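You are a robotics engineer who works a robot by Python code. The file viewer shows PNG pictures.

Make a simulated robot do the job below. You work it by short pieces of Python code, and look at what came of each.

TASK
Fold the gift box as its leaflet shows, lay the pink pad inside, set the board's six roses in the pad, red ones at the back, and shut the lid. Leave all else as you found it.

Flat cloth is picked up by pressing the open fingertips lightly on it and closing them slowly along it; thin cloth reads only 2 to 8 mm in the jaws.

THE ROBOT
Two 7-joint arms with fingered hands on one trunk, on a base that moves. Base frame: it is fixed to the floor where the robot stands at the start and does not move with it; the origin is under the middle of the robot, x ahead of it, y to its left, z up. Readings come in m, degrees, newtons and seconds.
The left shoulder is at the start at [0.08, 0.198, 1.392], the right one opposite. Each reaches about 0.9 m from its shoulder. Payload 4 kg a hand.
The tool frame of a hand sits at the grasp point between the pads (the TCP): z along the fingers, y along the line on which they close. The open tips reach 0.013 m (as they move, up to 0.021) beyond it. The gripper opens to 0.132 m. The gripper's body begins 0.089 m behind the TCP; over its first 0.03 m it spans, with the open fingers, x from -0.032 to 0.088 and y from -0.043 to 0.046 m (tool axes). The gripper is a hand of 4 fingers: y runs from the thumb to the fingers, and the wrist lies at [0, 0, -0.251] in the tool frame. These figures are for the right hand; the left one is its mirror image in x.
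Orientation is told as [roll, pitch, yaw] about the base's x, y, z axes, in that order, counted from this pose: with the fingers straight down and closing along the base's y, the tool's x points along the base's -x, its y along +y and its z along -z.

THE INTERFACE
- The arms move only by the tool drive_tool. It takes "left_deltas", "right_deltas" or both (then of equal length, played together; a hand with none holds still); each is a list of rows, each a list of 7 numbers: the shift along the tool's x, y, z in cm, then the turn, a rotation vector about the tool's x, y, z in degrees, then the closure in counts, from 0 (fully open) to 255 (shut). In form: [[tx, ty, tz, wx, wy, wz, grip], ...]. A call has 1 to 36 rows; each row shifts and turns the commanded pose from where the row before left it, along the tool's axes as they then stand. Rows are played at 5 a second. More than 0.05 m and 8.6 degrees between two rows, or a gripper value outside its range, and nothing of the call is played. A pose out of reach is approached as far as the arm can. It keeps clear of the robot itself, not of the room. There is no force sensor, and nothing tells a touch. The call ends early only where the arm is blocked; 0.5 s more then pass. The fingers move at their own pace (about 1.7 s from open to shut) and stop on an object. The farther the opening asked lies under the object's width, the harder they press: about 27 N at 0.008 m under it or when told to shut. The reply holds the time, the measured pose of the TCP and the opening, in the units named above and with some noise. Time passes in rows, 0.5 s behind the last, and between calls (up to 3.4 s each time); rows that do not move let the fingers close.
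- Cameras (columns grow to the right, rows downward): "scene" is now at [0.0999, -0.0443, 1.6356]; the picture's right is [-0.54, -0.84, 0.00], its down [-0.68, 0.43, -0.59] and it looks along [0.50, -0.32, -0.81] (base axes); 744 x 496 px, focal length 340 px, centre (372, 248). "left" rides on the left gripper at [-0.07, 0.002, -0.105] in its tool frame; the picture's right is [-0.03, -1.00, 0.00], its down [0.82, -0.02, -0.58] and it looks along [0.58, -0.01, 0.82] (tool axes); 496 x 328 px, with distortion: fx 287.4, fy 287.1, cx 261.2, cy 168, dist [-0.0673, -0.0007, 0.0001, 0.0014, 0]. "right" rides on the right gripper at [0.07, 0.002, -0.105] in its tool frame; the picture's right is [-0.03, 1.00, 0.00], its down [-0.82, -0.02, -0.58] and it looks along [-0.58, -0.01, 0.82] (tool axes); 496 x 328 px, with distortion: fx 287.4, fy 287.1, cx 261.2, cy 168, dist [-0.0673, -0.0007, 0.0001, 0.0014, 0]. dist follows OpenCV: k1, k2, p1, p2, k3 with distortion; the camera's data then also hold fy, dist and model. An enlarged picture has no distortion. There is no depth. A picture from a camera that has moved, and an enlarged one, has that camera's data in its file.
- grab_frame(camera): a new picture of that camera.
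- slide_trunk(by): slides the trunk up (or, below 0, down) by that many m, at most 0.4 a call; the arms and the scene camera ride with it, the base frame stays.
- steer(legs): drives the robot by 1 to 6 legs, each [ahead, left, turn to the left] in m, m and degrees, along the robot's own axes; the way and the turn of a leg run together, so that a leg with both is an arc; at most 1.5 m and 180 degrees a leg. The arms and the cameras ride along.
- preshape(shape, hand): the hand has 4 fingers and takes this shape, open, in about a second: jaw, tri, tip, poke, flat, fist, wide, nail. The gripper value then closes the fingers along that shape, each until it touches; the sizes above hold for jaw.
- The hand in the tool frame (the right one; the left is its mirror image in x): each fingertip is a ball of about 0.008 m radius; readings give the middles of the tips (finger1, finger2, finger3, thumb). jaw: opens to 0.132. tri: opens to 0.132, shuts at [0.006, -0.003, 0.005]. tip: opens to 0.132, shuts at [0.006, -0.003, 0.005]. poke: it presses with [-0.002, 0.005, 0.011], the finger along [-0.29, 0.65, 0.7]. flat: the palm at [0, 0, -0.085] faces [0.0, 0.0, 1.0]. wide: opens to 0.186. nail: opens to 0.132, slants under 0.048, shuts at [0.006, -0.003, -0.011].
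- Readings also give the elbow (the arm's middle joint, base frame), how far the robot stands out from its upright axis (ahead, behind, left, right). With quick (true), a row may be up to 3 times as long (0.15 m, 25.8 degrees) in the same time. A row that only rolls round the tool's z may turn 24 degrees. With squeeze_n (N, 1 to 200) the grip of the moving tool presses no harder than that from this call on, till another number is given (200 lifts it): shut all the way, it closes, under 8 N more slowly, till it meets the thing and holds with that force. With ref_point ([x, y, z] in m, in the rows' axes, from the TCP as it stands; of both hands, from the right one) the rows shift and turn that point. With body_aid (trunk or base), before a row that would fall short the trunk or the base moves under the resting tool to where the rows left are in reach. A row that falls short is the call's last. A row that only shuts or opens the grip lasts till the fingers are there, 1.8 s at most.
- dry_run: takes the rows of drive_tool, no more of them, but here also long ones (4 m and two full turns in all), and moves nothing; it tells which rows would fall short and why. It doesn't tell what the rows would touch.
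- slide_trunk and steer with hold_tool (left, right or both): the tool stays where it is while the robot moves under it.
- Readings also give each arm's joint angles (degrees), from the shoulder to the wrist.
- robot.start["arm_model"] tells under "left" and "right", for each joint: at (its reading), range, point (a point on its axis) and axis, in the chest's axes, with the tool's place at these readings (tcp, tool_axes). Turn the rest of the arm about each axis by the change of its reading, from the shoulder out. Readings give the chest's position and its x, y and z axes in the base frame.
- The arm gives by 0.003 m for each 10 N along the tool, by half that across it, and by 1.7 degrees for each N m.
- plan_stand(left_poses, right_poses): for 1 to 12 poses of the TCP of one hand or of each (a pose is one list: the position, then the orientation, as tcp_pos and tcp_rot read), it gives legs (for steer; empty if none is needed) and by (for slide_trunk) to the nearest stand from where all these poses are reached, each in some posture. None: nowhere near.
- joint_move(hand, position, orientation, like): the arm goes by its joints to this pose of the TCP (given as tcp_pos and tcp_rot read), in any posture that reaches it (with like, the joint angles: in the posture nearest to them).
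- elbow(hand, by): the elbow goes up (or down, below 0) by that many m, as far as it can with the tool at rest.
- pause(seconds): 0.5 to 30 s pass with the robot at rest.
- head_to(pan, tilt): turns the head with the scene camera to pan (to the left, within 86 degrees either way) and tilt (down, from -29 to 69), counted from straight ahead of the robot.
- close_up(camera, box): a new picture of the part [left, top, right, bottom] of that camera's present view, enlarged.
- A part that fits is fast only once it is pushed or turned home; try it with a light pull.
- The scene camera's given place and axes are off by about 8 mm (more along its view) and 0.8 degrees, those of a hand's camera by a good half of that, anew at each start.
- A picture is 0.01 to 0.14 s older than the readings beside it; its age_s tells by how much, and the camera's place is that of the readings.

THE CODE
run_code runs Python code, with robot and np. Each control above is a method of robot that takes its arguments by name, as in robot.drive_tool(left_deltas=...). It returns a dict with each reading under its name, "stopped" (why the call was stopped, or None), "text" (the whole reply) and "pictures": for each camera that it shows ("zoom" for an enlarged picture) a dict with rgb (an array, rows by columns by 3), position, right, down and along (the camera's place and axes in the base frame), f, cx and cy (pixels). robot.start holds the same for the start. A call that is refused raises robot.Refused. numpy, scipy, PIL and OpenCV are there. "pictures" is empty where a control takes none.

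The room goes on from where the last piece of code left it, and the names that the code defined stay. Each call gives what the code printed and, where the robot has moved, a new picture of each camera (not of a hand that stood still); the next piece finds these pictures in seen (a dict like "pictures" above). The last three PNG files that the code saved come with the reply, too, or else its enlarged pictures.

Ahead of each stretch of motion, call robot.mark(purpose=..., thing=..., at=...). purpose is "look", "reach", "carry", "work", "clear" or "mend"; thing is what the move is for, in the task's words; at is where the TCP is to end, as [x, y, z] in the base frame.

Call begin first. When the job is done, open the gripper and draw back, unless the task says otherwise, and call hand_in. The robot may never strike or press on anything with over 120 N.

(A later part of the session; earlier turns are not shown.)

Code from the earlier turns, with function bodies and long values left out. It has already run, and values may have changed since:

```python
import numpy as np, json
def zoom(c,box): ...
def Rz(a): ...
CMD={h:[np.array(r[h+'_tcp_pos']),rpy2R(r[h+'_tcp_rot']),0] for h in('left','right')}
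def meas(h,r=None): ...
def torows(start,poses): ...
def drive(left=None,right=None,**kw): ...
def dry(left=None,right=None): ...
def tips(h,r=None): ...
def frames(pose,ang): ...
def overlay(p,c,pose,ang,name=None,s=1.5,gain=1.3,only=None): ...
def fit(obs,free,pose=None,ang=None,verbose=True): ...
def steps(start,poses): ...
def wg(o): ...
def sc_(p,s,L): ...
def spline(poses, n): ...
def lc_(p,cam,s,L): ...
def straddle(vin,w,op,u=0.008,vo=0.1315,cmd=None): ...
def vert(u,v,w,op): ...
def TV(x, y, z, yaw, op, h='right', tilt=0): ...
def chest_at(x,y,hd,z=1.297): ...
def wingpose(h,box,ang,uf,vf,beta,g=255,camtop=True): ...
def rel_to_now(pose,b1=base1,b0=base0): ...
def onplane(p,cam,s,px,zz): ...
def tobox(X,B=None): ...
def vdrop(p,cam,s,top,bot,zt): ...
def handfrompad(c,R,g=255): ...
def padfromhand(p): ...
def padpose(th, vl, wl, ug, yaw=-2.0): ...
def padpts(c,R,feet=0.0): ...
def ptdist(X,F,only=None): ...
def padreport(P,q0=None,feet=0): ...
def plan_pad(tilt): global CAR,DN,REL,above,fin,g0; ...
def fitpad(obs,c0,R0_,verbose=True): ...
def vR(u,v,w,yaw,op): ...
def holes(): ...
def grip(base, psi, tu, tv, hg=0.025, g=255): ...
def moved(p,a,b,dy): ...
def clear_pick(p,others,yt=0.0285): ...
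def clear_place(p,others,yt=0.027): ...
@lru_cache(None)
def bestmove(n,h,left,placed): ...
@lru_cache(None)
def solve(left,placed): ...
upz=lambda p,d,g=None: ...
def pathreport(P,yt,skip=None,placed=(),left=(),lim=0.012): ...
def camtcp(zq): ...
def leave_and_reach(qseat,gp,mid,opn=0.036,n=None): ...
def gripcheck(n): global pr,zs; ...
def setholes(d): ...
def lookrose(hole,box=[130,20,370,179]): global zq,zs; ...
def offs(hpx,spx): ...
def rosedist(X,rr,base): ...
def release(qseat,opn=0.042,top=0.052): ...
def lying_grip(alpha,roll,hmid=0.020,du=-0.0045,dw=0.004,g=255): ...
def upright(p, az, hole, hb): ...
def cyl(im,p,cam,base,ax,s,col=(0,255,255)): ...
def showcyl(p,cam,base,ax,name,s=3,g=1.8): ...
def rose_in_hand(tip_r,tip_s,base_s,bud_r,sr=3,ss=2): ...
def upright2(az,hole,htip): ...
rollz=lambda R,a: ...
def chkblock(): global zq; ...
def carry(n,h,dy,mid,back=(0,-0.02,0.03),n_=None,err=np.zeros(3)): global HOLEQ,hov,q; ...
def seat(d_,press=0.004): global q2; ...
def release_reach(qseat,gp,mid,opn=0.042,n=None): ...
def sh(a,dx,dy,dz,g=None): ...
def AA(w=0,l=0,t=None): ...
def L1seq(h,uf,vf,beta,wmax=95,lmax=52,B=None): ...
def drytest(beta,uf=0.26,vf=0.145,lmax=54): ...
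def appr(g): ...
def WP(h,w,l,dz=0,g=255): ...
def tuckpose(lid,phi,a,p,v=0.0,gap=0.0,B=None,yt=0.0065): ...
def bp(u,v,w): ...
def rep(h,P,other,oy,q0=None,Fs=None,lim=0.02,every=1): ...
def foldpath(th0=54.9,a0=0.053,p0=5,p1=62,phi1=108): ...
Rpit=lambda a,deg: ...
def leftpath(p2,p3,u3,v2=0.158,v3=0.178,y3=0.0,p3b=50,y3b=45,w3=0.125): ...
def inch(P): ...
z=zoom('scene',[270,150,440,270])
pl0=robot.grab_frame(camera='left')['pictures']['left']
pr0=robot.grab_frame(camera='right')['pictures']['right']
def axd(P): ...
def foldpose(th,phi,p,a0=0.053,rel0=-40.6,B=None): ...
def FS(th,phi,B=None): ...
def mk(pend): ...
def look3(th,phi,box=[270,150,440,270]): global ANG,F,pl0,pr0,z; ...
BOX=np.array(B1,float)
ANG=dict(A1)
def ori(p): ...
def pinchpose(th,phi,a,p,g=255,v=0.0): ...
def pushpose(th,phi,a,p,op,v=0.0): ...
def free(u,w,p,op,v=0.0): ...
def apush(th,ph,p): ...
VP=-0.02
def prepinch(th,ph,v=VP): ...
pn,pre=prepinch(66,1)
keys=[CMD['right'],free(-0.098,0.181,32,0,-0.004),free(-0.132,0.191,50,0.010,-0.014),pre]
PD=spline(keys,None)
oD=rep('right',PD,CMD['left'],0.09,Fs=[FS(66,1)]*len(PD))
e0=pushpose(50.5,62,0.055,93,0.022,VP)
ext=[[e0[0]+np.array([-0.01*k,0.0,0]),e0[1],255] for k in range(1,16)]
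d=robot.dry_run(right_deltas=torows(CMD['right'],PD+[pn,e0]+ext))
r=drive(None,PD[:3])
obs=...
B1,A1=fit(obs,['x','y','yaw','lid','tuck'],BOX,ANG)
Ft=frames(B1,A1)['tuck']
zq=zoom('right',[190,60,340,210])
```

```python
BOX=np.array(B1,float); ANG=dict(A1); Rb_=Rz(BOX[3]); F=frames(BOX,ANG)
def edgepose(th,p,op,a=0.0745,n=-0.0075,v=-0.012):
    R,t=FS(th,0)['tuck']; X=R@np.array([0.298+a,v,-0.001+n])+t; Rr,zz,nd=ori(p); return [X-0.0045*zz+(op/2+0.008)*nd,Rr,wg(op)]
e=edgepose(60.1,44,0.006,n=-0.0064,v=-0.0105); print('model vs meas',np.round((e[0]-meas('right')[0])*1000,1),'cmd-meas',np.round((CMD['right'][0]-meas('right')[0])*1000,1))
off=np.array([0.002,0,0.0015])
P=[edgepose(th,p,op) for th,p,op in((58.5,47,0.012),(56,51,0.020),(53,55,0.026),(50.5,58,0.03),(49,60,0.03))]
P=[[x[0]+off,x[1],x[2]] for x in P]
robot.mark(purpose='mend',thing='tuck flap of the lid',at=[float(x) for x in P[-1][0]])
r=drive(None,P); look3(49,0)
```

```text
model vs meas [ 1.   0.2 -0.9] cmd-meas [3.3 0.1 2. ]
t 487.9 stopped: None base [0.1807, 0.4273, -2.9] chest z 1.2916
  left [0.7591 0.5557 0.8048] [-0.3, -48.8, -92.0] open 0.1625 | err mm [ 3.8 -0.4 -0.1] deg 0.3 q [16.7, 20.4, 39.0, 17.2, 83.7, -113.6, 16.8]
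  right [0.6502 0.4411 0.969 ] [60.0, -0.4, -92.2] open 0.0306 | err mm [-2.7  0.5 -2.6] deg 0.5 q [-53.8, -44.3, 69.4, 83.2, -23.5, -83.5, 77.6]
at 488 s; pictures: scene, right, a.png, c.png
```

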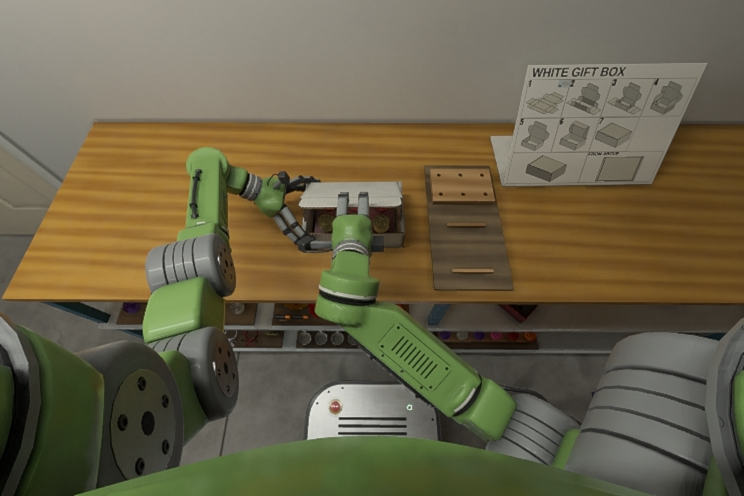

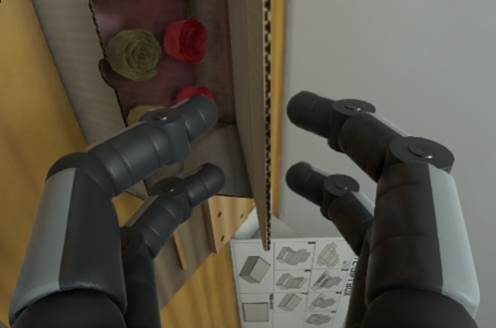

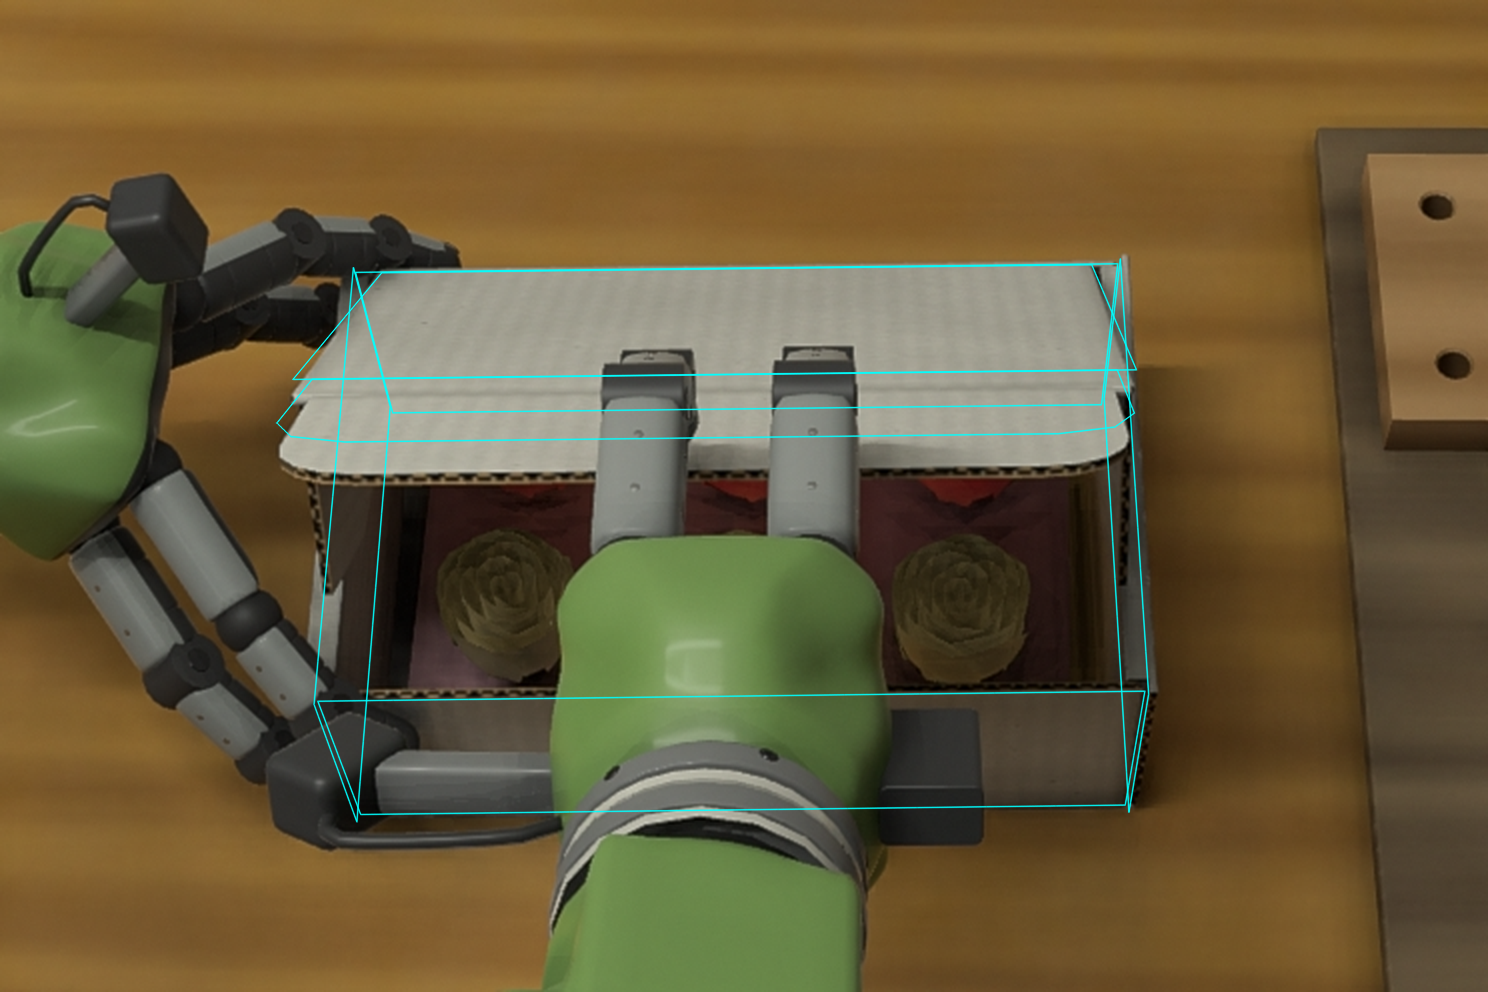

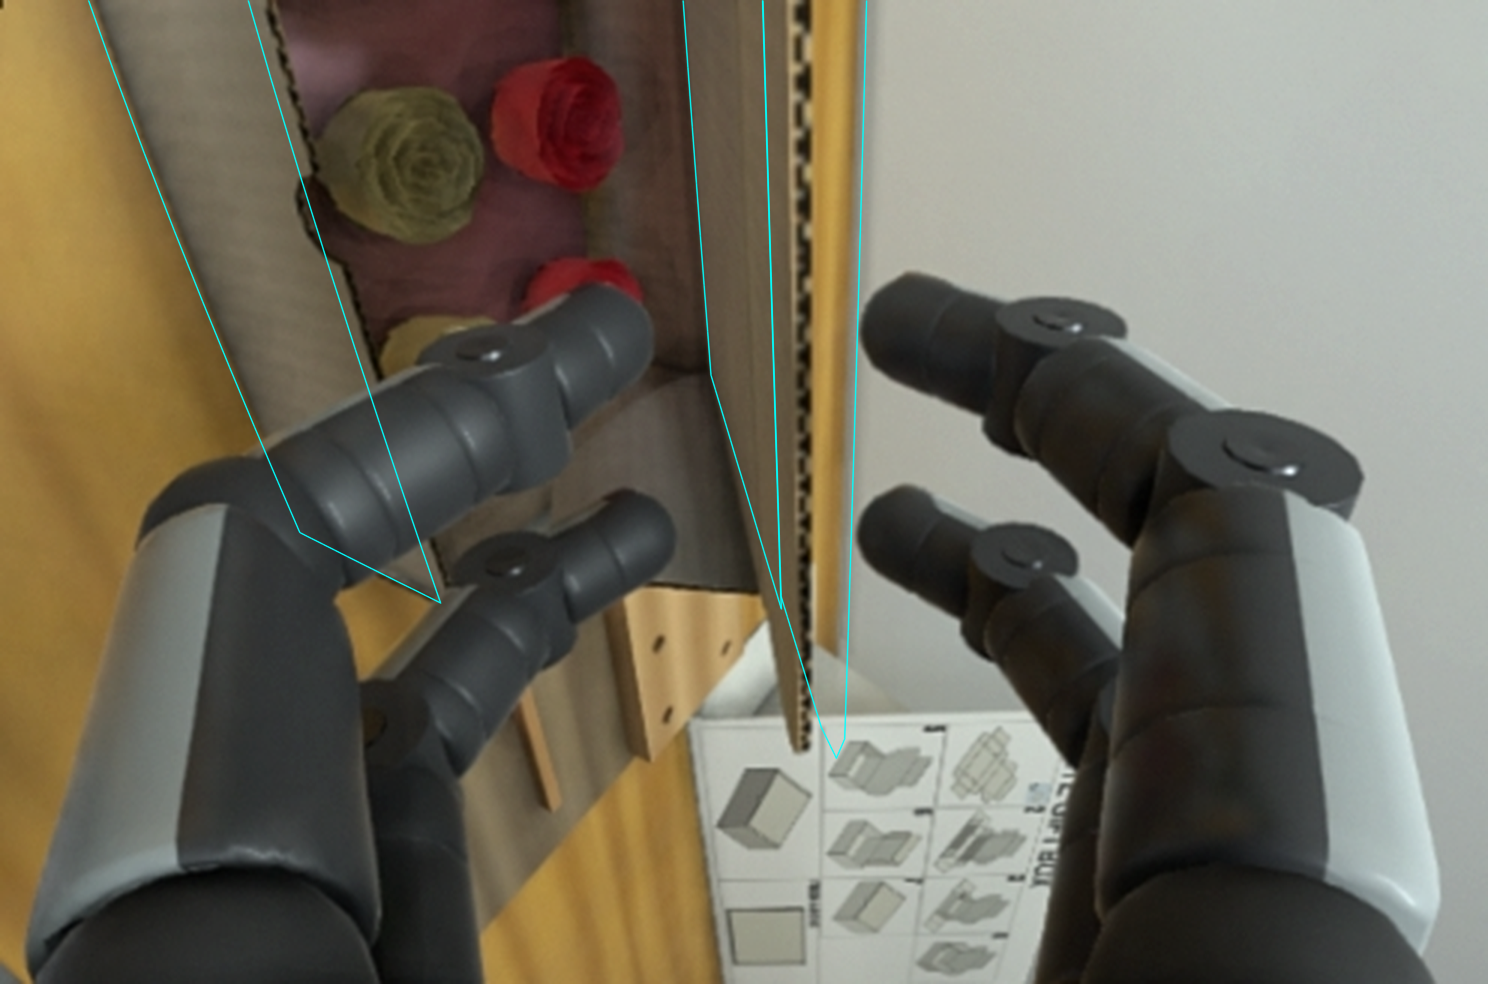

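```python
obs=sc_(z,2,[((1126,257),'sideR',(0.0775,-0.194)),((1155,693),'sideR',(-0.0775,-0.194)),((293,400),'lid',(0.298,0.11)),((1133,389),'lid',(0.298,-0.11)),
 ((420,480),'tuck',(0.366,0.085),(0.366,-0.085)),((980,473),'tuck',(0.366,0.085),(0.366,-0.085)),((500,268),'lid',(0.15,0.11),(0.15,-0.11)),((1000,264),'lid',(0.15,0.11),(0.15,-0.11))])
obs+=[(pr0,'right',(803/3,80/3),'tuck',(0.366,0.085),(0.366,-0.085)),(pr0,'right',(805/3,680/3),'tuck',(0.366,0.085),(0.366,-0.085))]
B1,A1=fit(obs,['x','y','yaw','lid','tuck'],BOX,ANG)
BOX=np.array(B1,float); ANG=dict(A1); Rb_=Rz(BOX[3]); F=frames(BOX,ANG); TH=ANG['lid']
Ft=F['tuck']; print((tips('right')-Ft[1])@Ft[0]-[0.298,0,-0.001])
VP=-0.01; off=np.array([0.002,0,0.002])
def O(p): return [p[0]+off,p[1],p[2]]
P=[O(pinchpose(TH,ANG['tuck'],a,p,wg(0.03),VP)) for a,p in((0.069,61),(0.060,62),(0.056,63),(0.056,63))]; P+=[[P[-1][0],P[-1][1],255]]
robot.mark(purpose='reach',thing='tuck flap of the lid',at=[float(x) for x in P[-1][0]])
r=drive(None,P,squeeze_n=30); look3(TH,0)
print((tips('right')-Ft[1])@Ft[0]-[0.298,0,-0.001]); print(r['right_fingertips'])
```

```text
{'x': np.float64(751.7), 'y': np.float64(449.3), 'yaw': np.float64(-1.8), 'lid': np.float64(51.4), 'tuck': np.float64(0.5)} res mm [-0.8  0.4 -0.7  0.2  0.5  0.1  0.8  0.2  0.7  0.7 -0.2  0.4 -1.  -0.4]
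[[ 0.0737  0.0063 -0.0168]
 [ 0.0733 -0.0293 -0.0154]
 [ 0.0675 -0.029   0.0295]
 [ 0.0661  0.0063  0.0293]]
t 491.8 stopped: None base [0.1807, 0.4273, -2.9] chest z 1.2887
  left [0.7595 0.5546 0.8063] [-0.2, -48.7, -92.2] open 0.1637 | err mm [ 4.2 -1.5  1.4] deg 0.4 q [16.6, 20.2, 39.1, 17.3, 83.7, -113.6, 16.8]
  right [0.6664 0.4432 0.9642] [62.9, -0.5, -91.9] open 0.0002 | err mm [-0.9  1.3 -2.9] deg 0.5 q [-52.5, -42.0, 66.9, 81.4, -27.7, -78.4, 77.2]
[[ 0.0553  0.0087 -0.0076]
 [ 0.0556 -0.0272 -0.008 ]
 [ 0.0532 -0.0272  0.004 ]
 [ 0.0537  0.0086  0.0047]]
[[0.0174, 0.0077, 0.0053], [-0.0185, 0.0079, 0.0053], [-0.0184, -0.0043, 0.0052], [0.0174, -0.0046, 0.0044]]
at 492 s; pictures: scene, right, a.png, c.png
```

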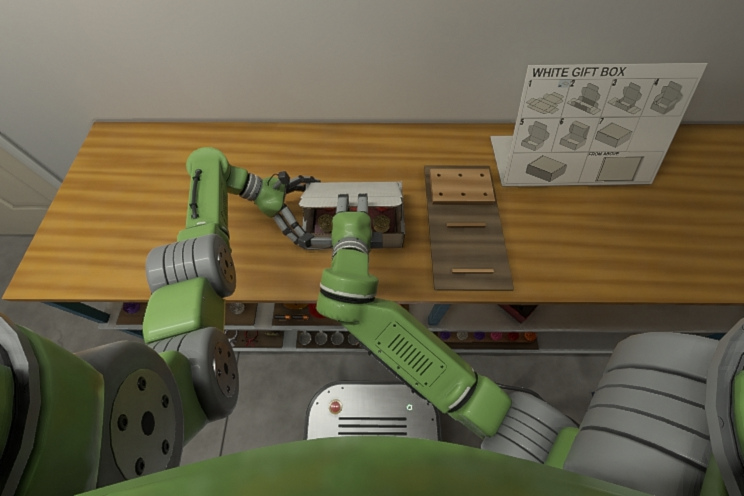

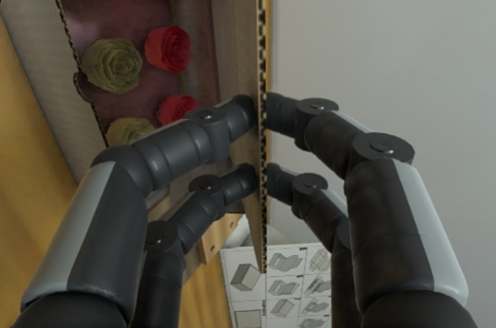

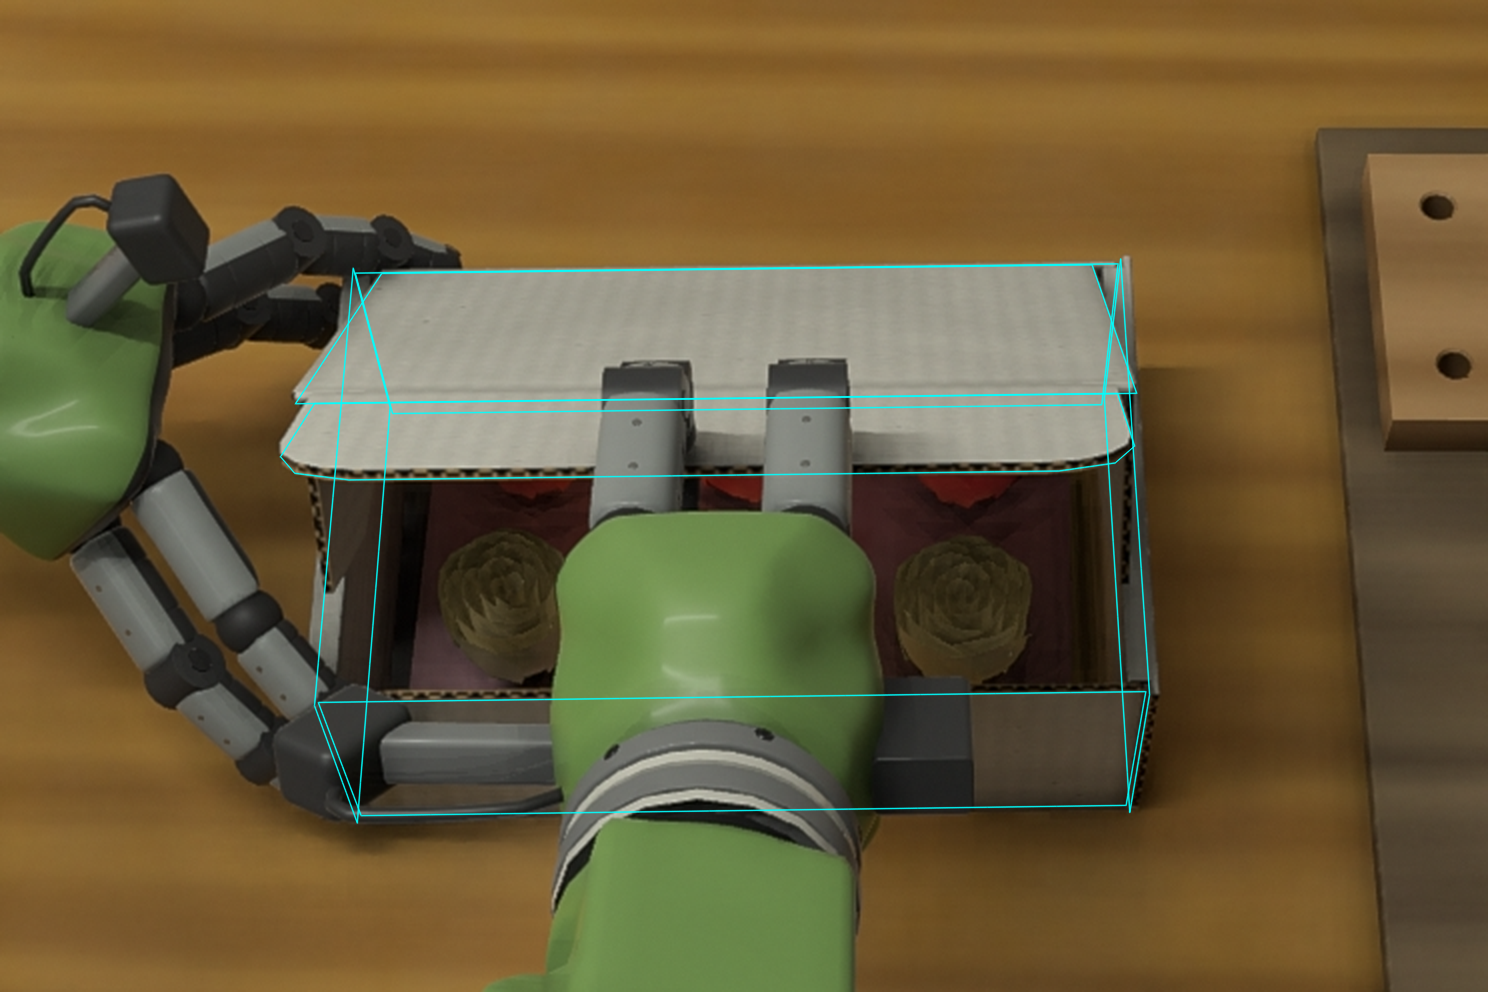

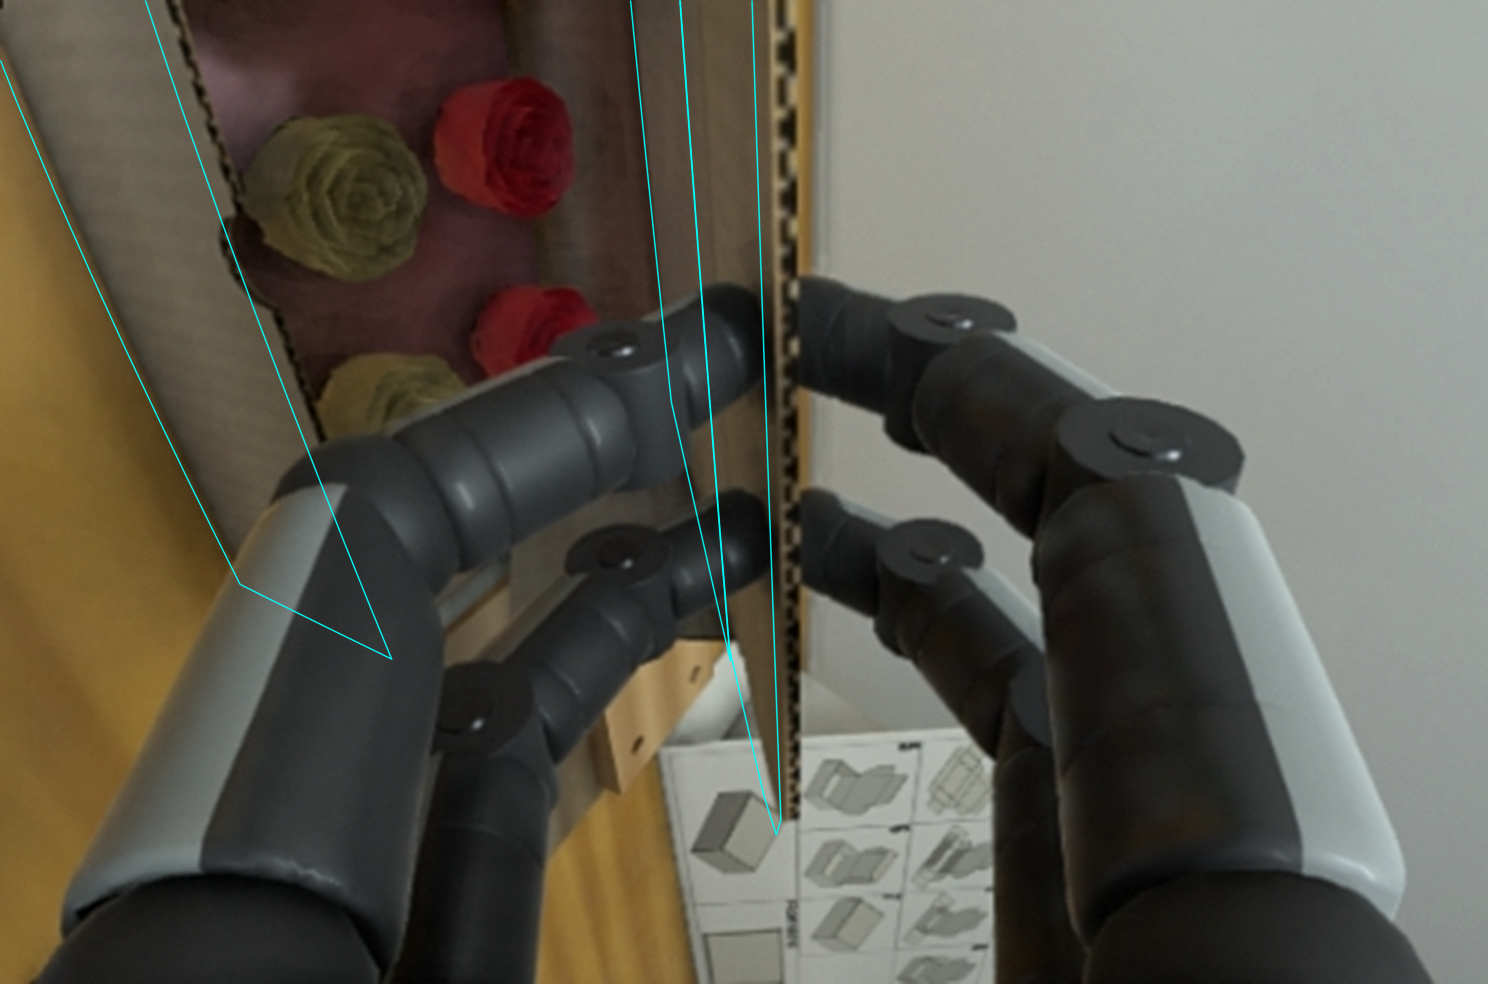

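```python
AP=0.056
M1=[(TH,4,69),(TH,9,76),(TH,16,82),(TH,25,87),(TH,35,90),(TH,45,92),(TH,55,94),(TH,64,95)]
PE=[O(pinchpose(th,ph,AP,p,255,VP)) for th,ph,p in M1]; steps(CMD['right'],PE)
d=dry(None,PE)
robot.mark(purpose='work',thing='tuck flap of the lid',at=[float(x) for x in PE[-1][0]])
r=drive(None,PE[:5]); look3(*M1[4][:2]); print(r['right_fingertips'])
```

```text
max step cm 1.0 deg 7.0
every row is in reach
right fingertips at the last pose, as now bent (base frame): [[0.663, 0.46, 0.912], [0.662, 0.424, 0.913], [0.663, 0.424, 0.901], [0.663, 0.46, 0.9]]
t 493.3 stopped: None base [0.1807, 0.4273, -2.9] chest z 1.2895
  left [0.76   0.5545 0.8064] [-0.3, -48.8, -91.7] open 0.1636 | err mm [ 4.7 -1.6  1.5] deg 0.4 q [16.7, 20.3, 38.9, 17.3, 83.6, -113.3, 16.9]
  right [0.6494 0.4425 0.933 ] [89.6, -0.1, -91.8] open 0.0002 | err mm [-5.4  0.2 -1.1] deg 0.4 q [-59.3, -34.7, 43.7, 77.0, -73.4, -68.7, 113.4]
[[0.0176, 0.0096, 0.005], [-0.017, 0.0088, 0.0047], [-0.0184, -0.0043, 0.0052], [0.0186, -0.0027, 0.0024]]
at 493 s; pictures: scene, right, a.png, c.png
```

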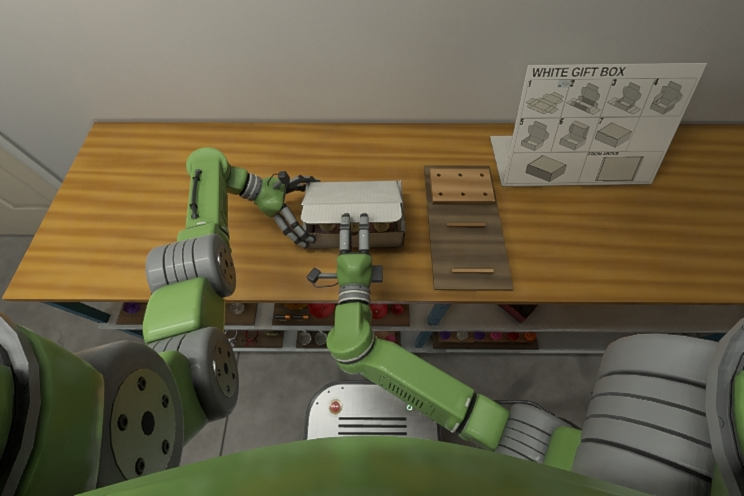

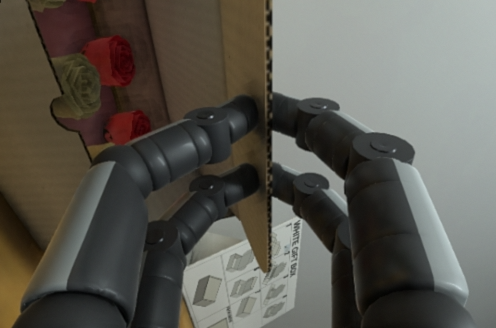

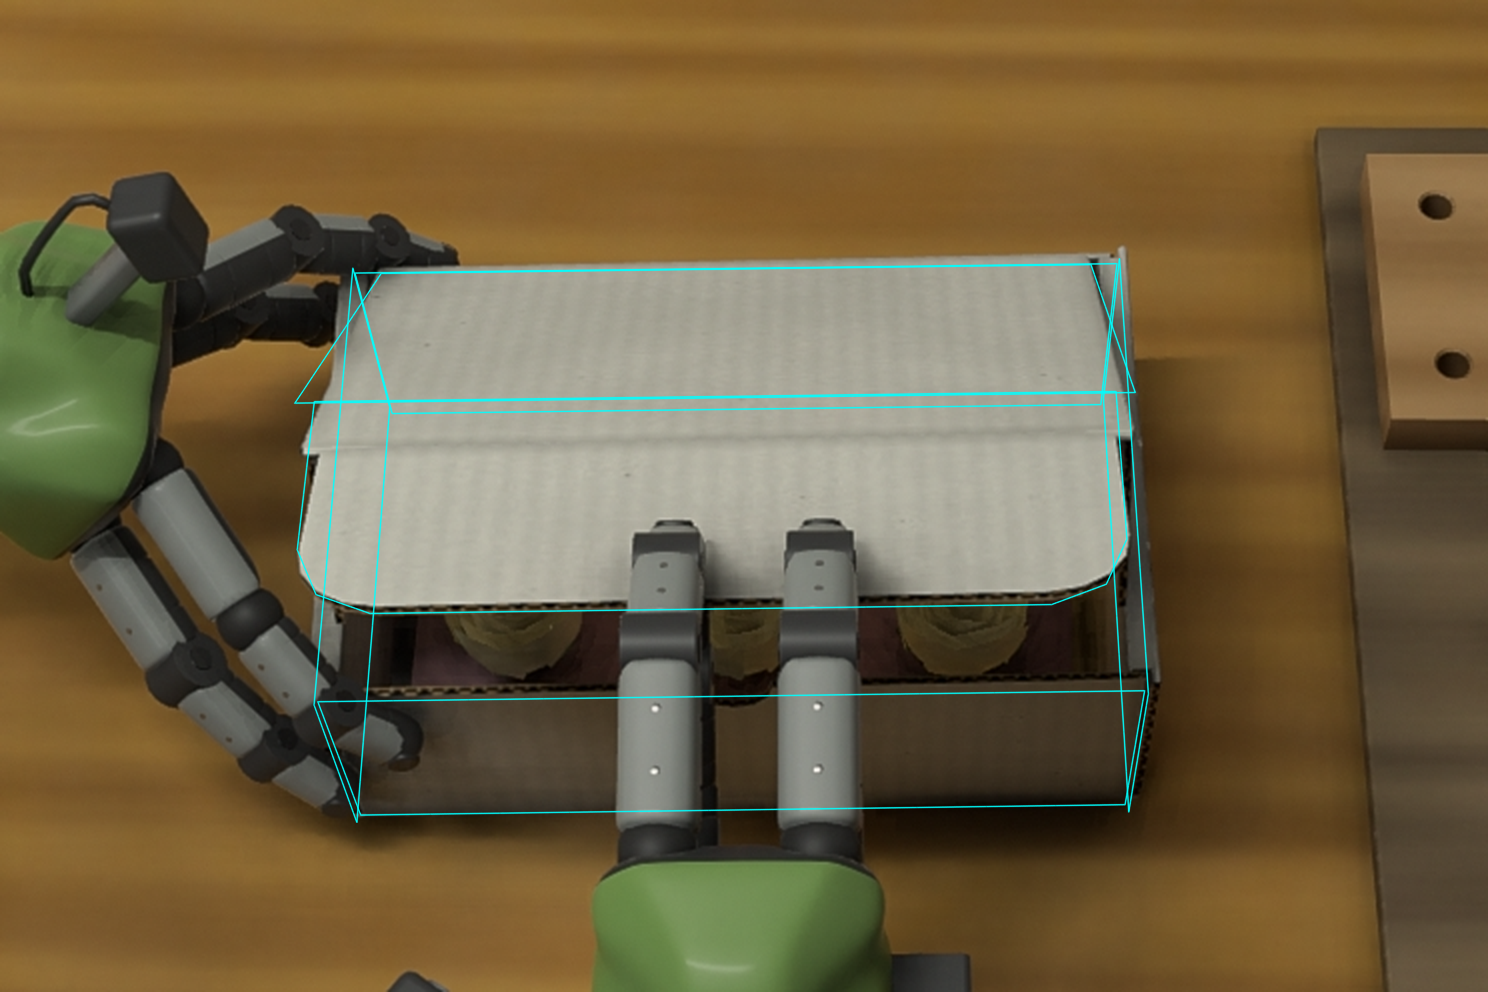

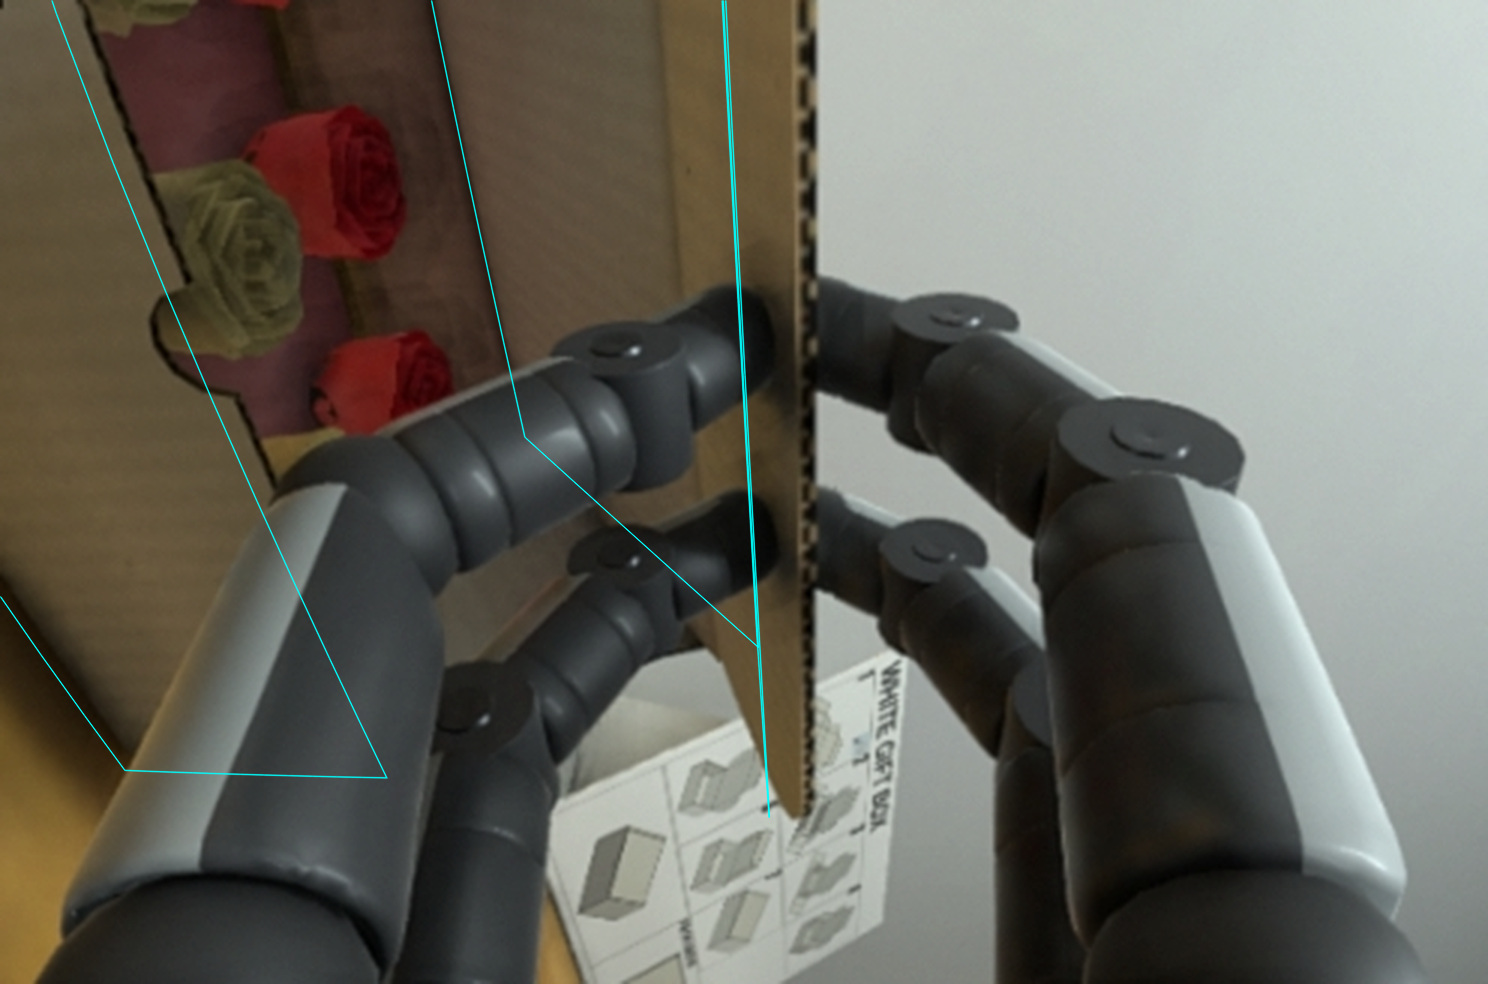

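```python
obs=sc_(z,2,[((1122,248),'sideR',(0.0775,-0.194)),((1157,682),'sideR',(-0.0775,-0.194)),((304,452),'lid',(0.298,0.11)),((1132,435),'lid',(0.298,-0.11)),
 ((420,610),'tuck',(0.366,0.085),(0.366,-0.085)),((980,599),'tuck',(0.366,0.085),(0.366,-0.085)),((500,266),'lid',(0.15,0.11),(0.15,-0.11)),((1000,256),'lid',(0.15,0.11),(0.15,-0.11)),
 ((450,690),'front',(-0.149,0.118),(-0.149,-0.118)),((1000,679),'front',(-0.149,0.118),(-0.149,-0.118))])
B1,A1=fit(obs,['x','y','yaw','lid','tuck'],BOX,ANG)
B2,A2=fit(obs,['x','y','yaw','lid','tuck','front','back'],BOX,ANG)
Ft=frames(B1,A1)['tuck']; print((tips('right')-Ft[1])@Ft[0]-[0.298,0,-0.001]); print(r['left_fingertips'])
overlay(pr0,'right',B1,A1,'c.png',3,gain=1.3,only=['lid','tuck','front']); overlay(pl0,'left',B1,A1,'b.png',2,gain=1.0,only=['lid','tuck','front','back','sideL','wingL'])
```

```text
{'x': np.float64(755.1), 'y': np.float64(448.8), 'yaw': np.float64(-1.4), 'lid': np.float64(57.8), 'tuck': np.float64(12.6)} res mm [-0.2 -0.1 -0.7 -0.5  0.2 -0.1  0.8  0.3  0.  -0.   1.4  1.1 -1.3 -1.4]
{'x': np.float64(754.7), 'y': np.float64(448.8), 'yaw': np.float64(-1.3), 'lid': np.float64(56.4), 'tuck': np.float64(13.0), 'front': np.float64(90.9), 'back': np.float64(90.4)} res mm [-0.3  0.1 -0.7 -0.2 -0.  -0.1  1.   0.3 -0.   0.   0.1 -0.  -0.1  0.1]
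[[ 0.0586  0.0088 -0.0082]
 [ 0.0589 -0.0258 -0.0073]
 [ 0.0541 -0.0273  0.0049]
 [ 0.057   0.0098  0.0043]]
[[-0.0186, 0.0841, -0.0029], [0.0176, 0.0819, 0.0006], [0.0181, -0.0849, -0.0018], [-0.0194, -0.0854, -0.0037]]
at 493 s; pictures: c.png, b.png
```

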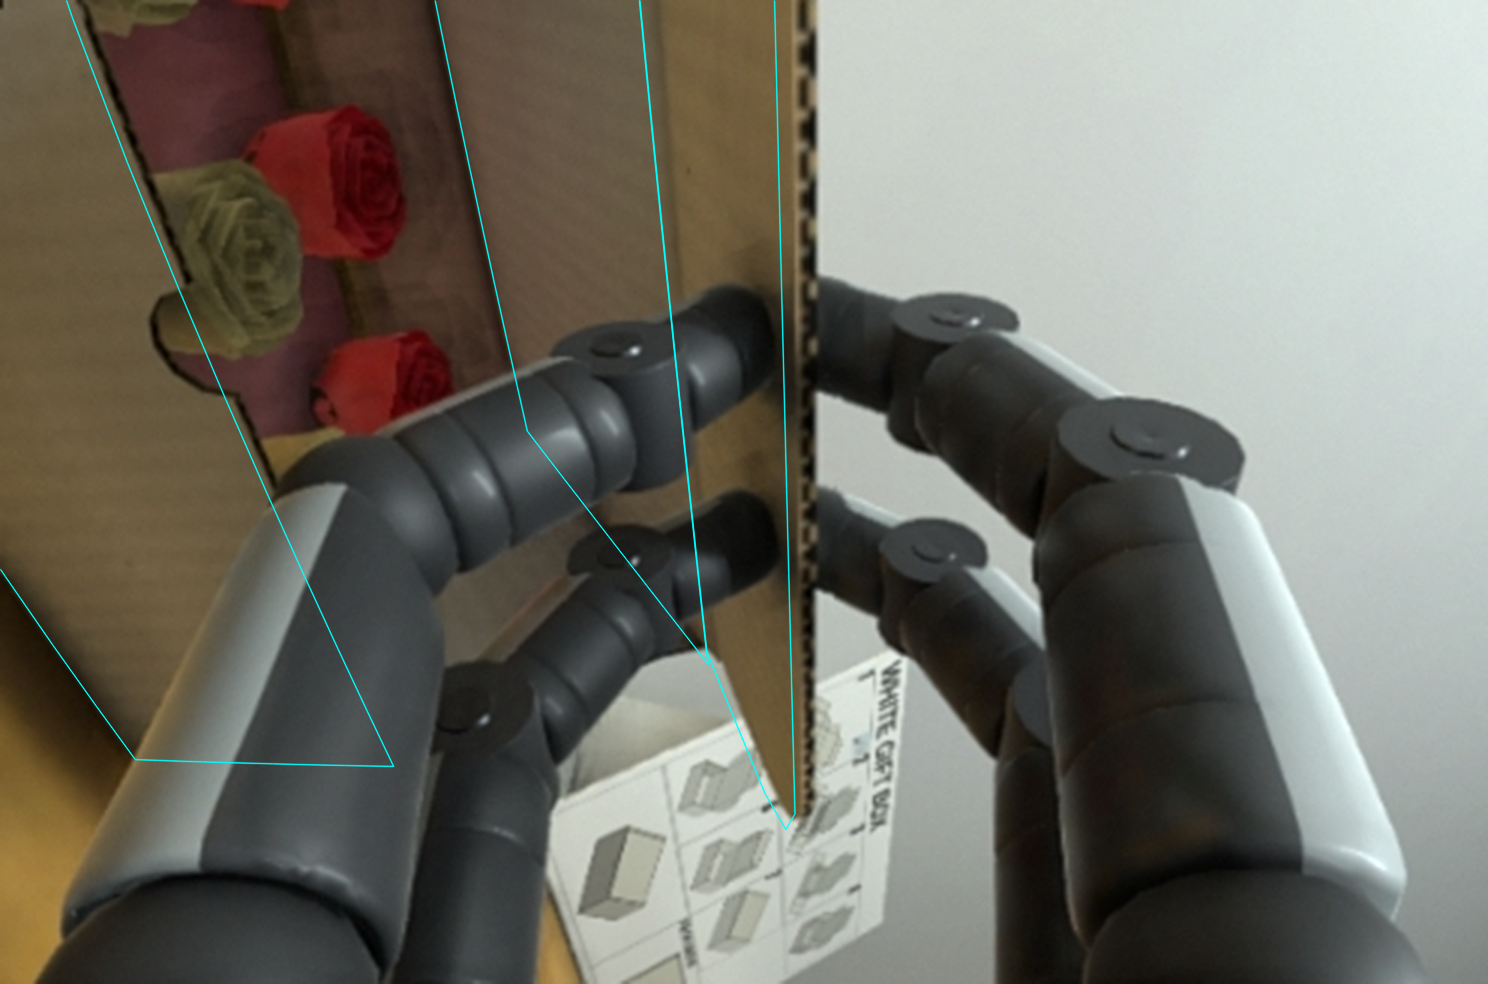

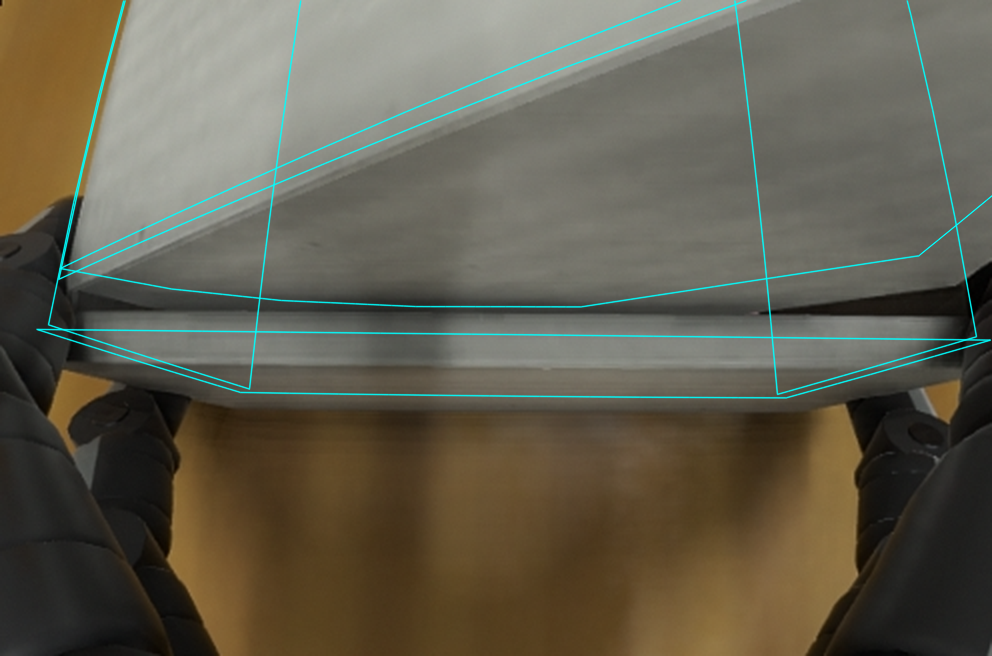

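```python
M1=[(TH,40,93),(TH,45,95),(TH,50,96),(TH,55,96)]
PE=[O(pinchpose(th,ph,AP,p,255,VP)) for th,ph,p in M1]
r=drive(None,PE); look3(*M1[-1][:2]); print(r['right_fingertips'],r['left_fingertips'])
```

```text
t 494.6 stopped: None base [0.1807, 0.4273, -2.9] chest z 1.2895
  left [0.7601 0.556  0.8052] [-0.5, -48.8, -90.8] open 0.1627 | err mm [ 4.8 -0.1  0.3] deg 1.1 q [16.8, 20.8, 38.5, 17.1, 83.6, -112.9, 17.0]
  right [0.6501 0.4405 0.9148] [96.5, 0.0, -91.8] open 0.0002 | err mm [-6.7 -1.8  0.5] deg 0.5 q [-58.8, -29.2, 36.3, 71.8, -84.6, -70.7, 126.3]
[[0.0176, 0.0096, 0.005], [-0.017, 0.0088, 0.0047], [-0.0184, -0.0024, 0.0042], [0.0186, -0.0027, 0.0024]] [[-0.0186, 0.0859, -0.0032], [0.0177, 0.0834, -0.001], [0.0179, -0.0828, -0.0004], [-0.0191, -0.0837, -0.0025]]
at 495 s; pictures: scene, right, a.png, c.png
```

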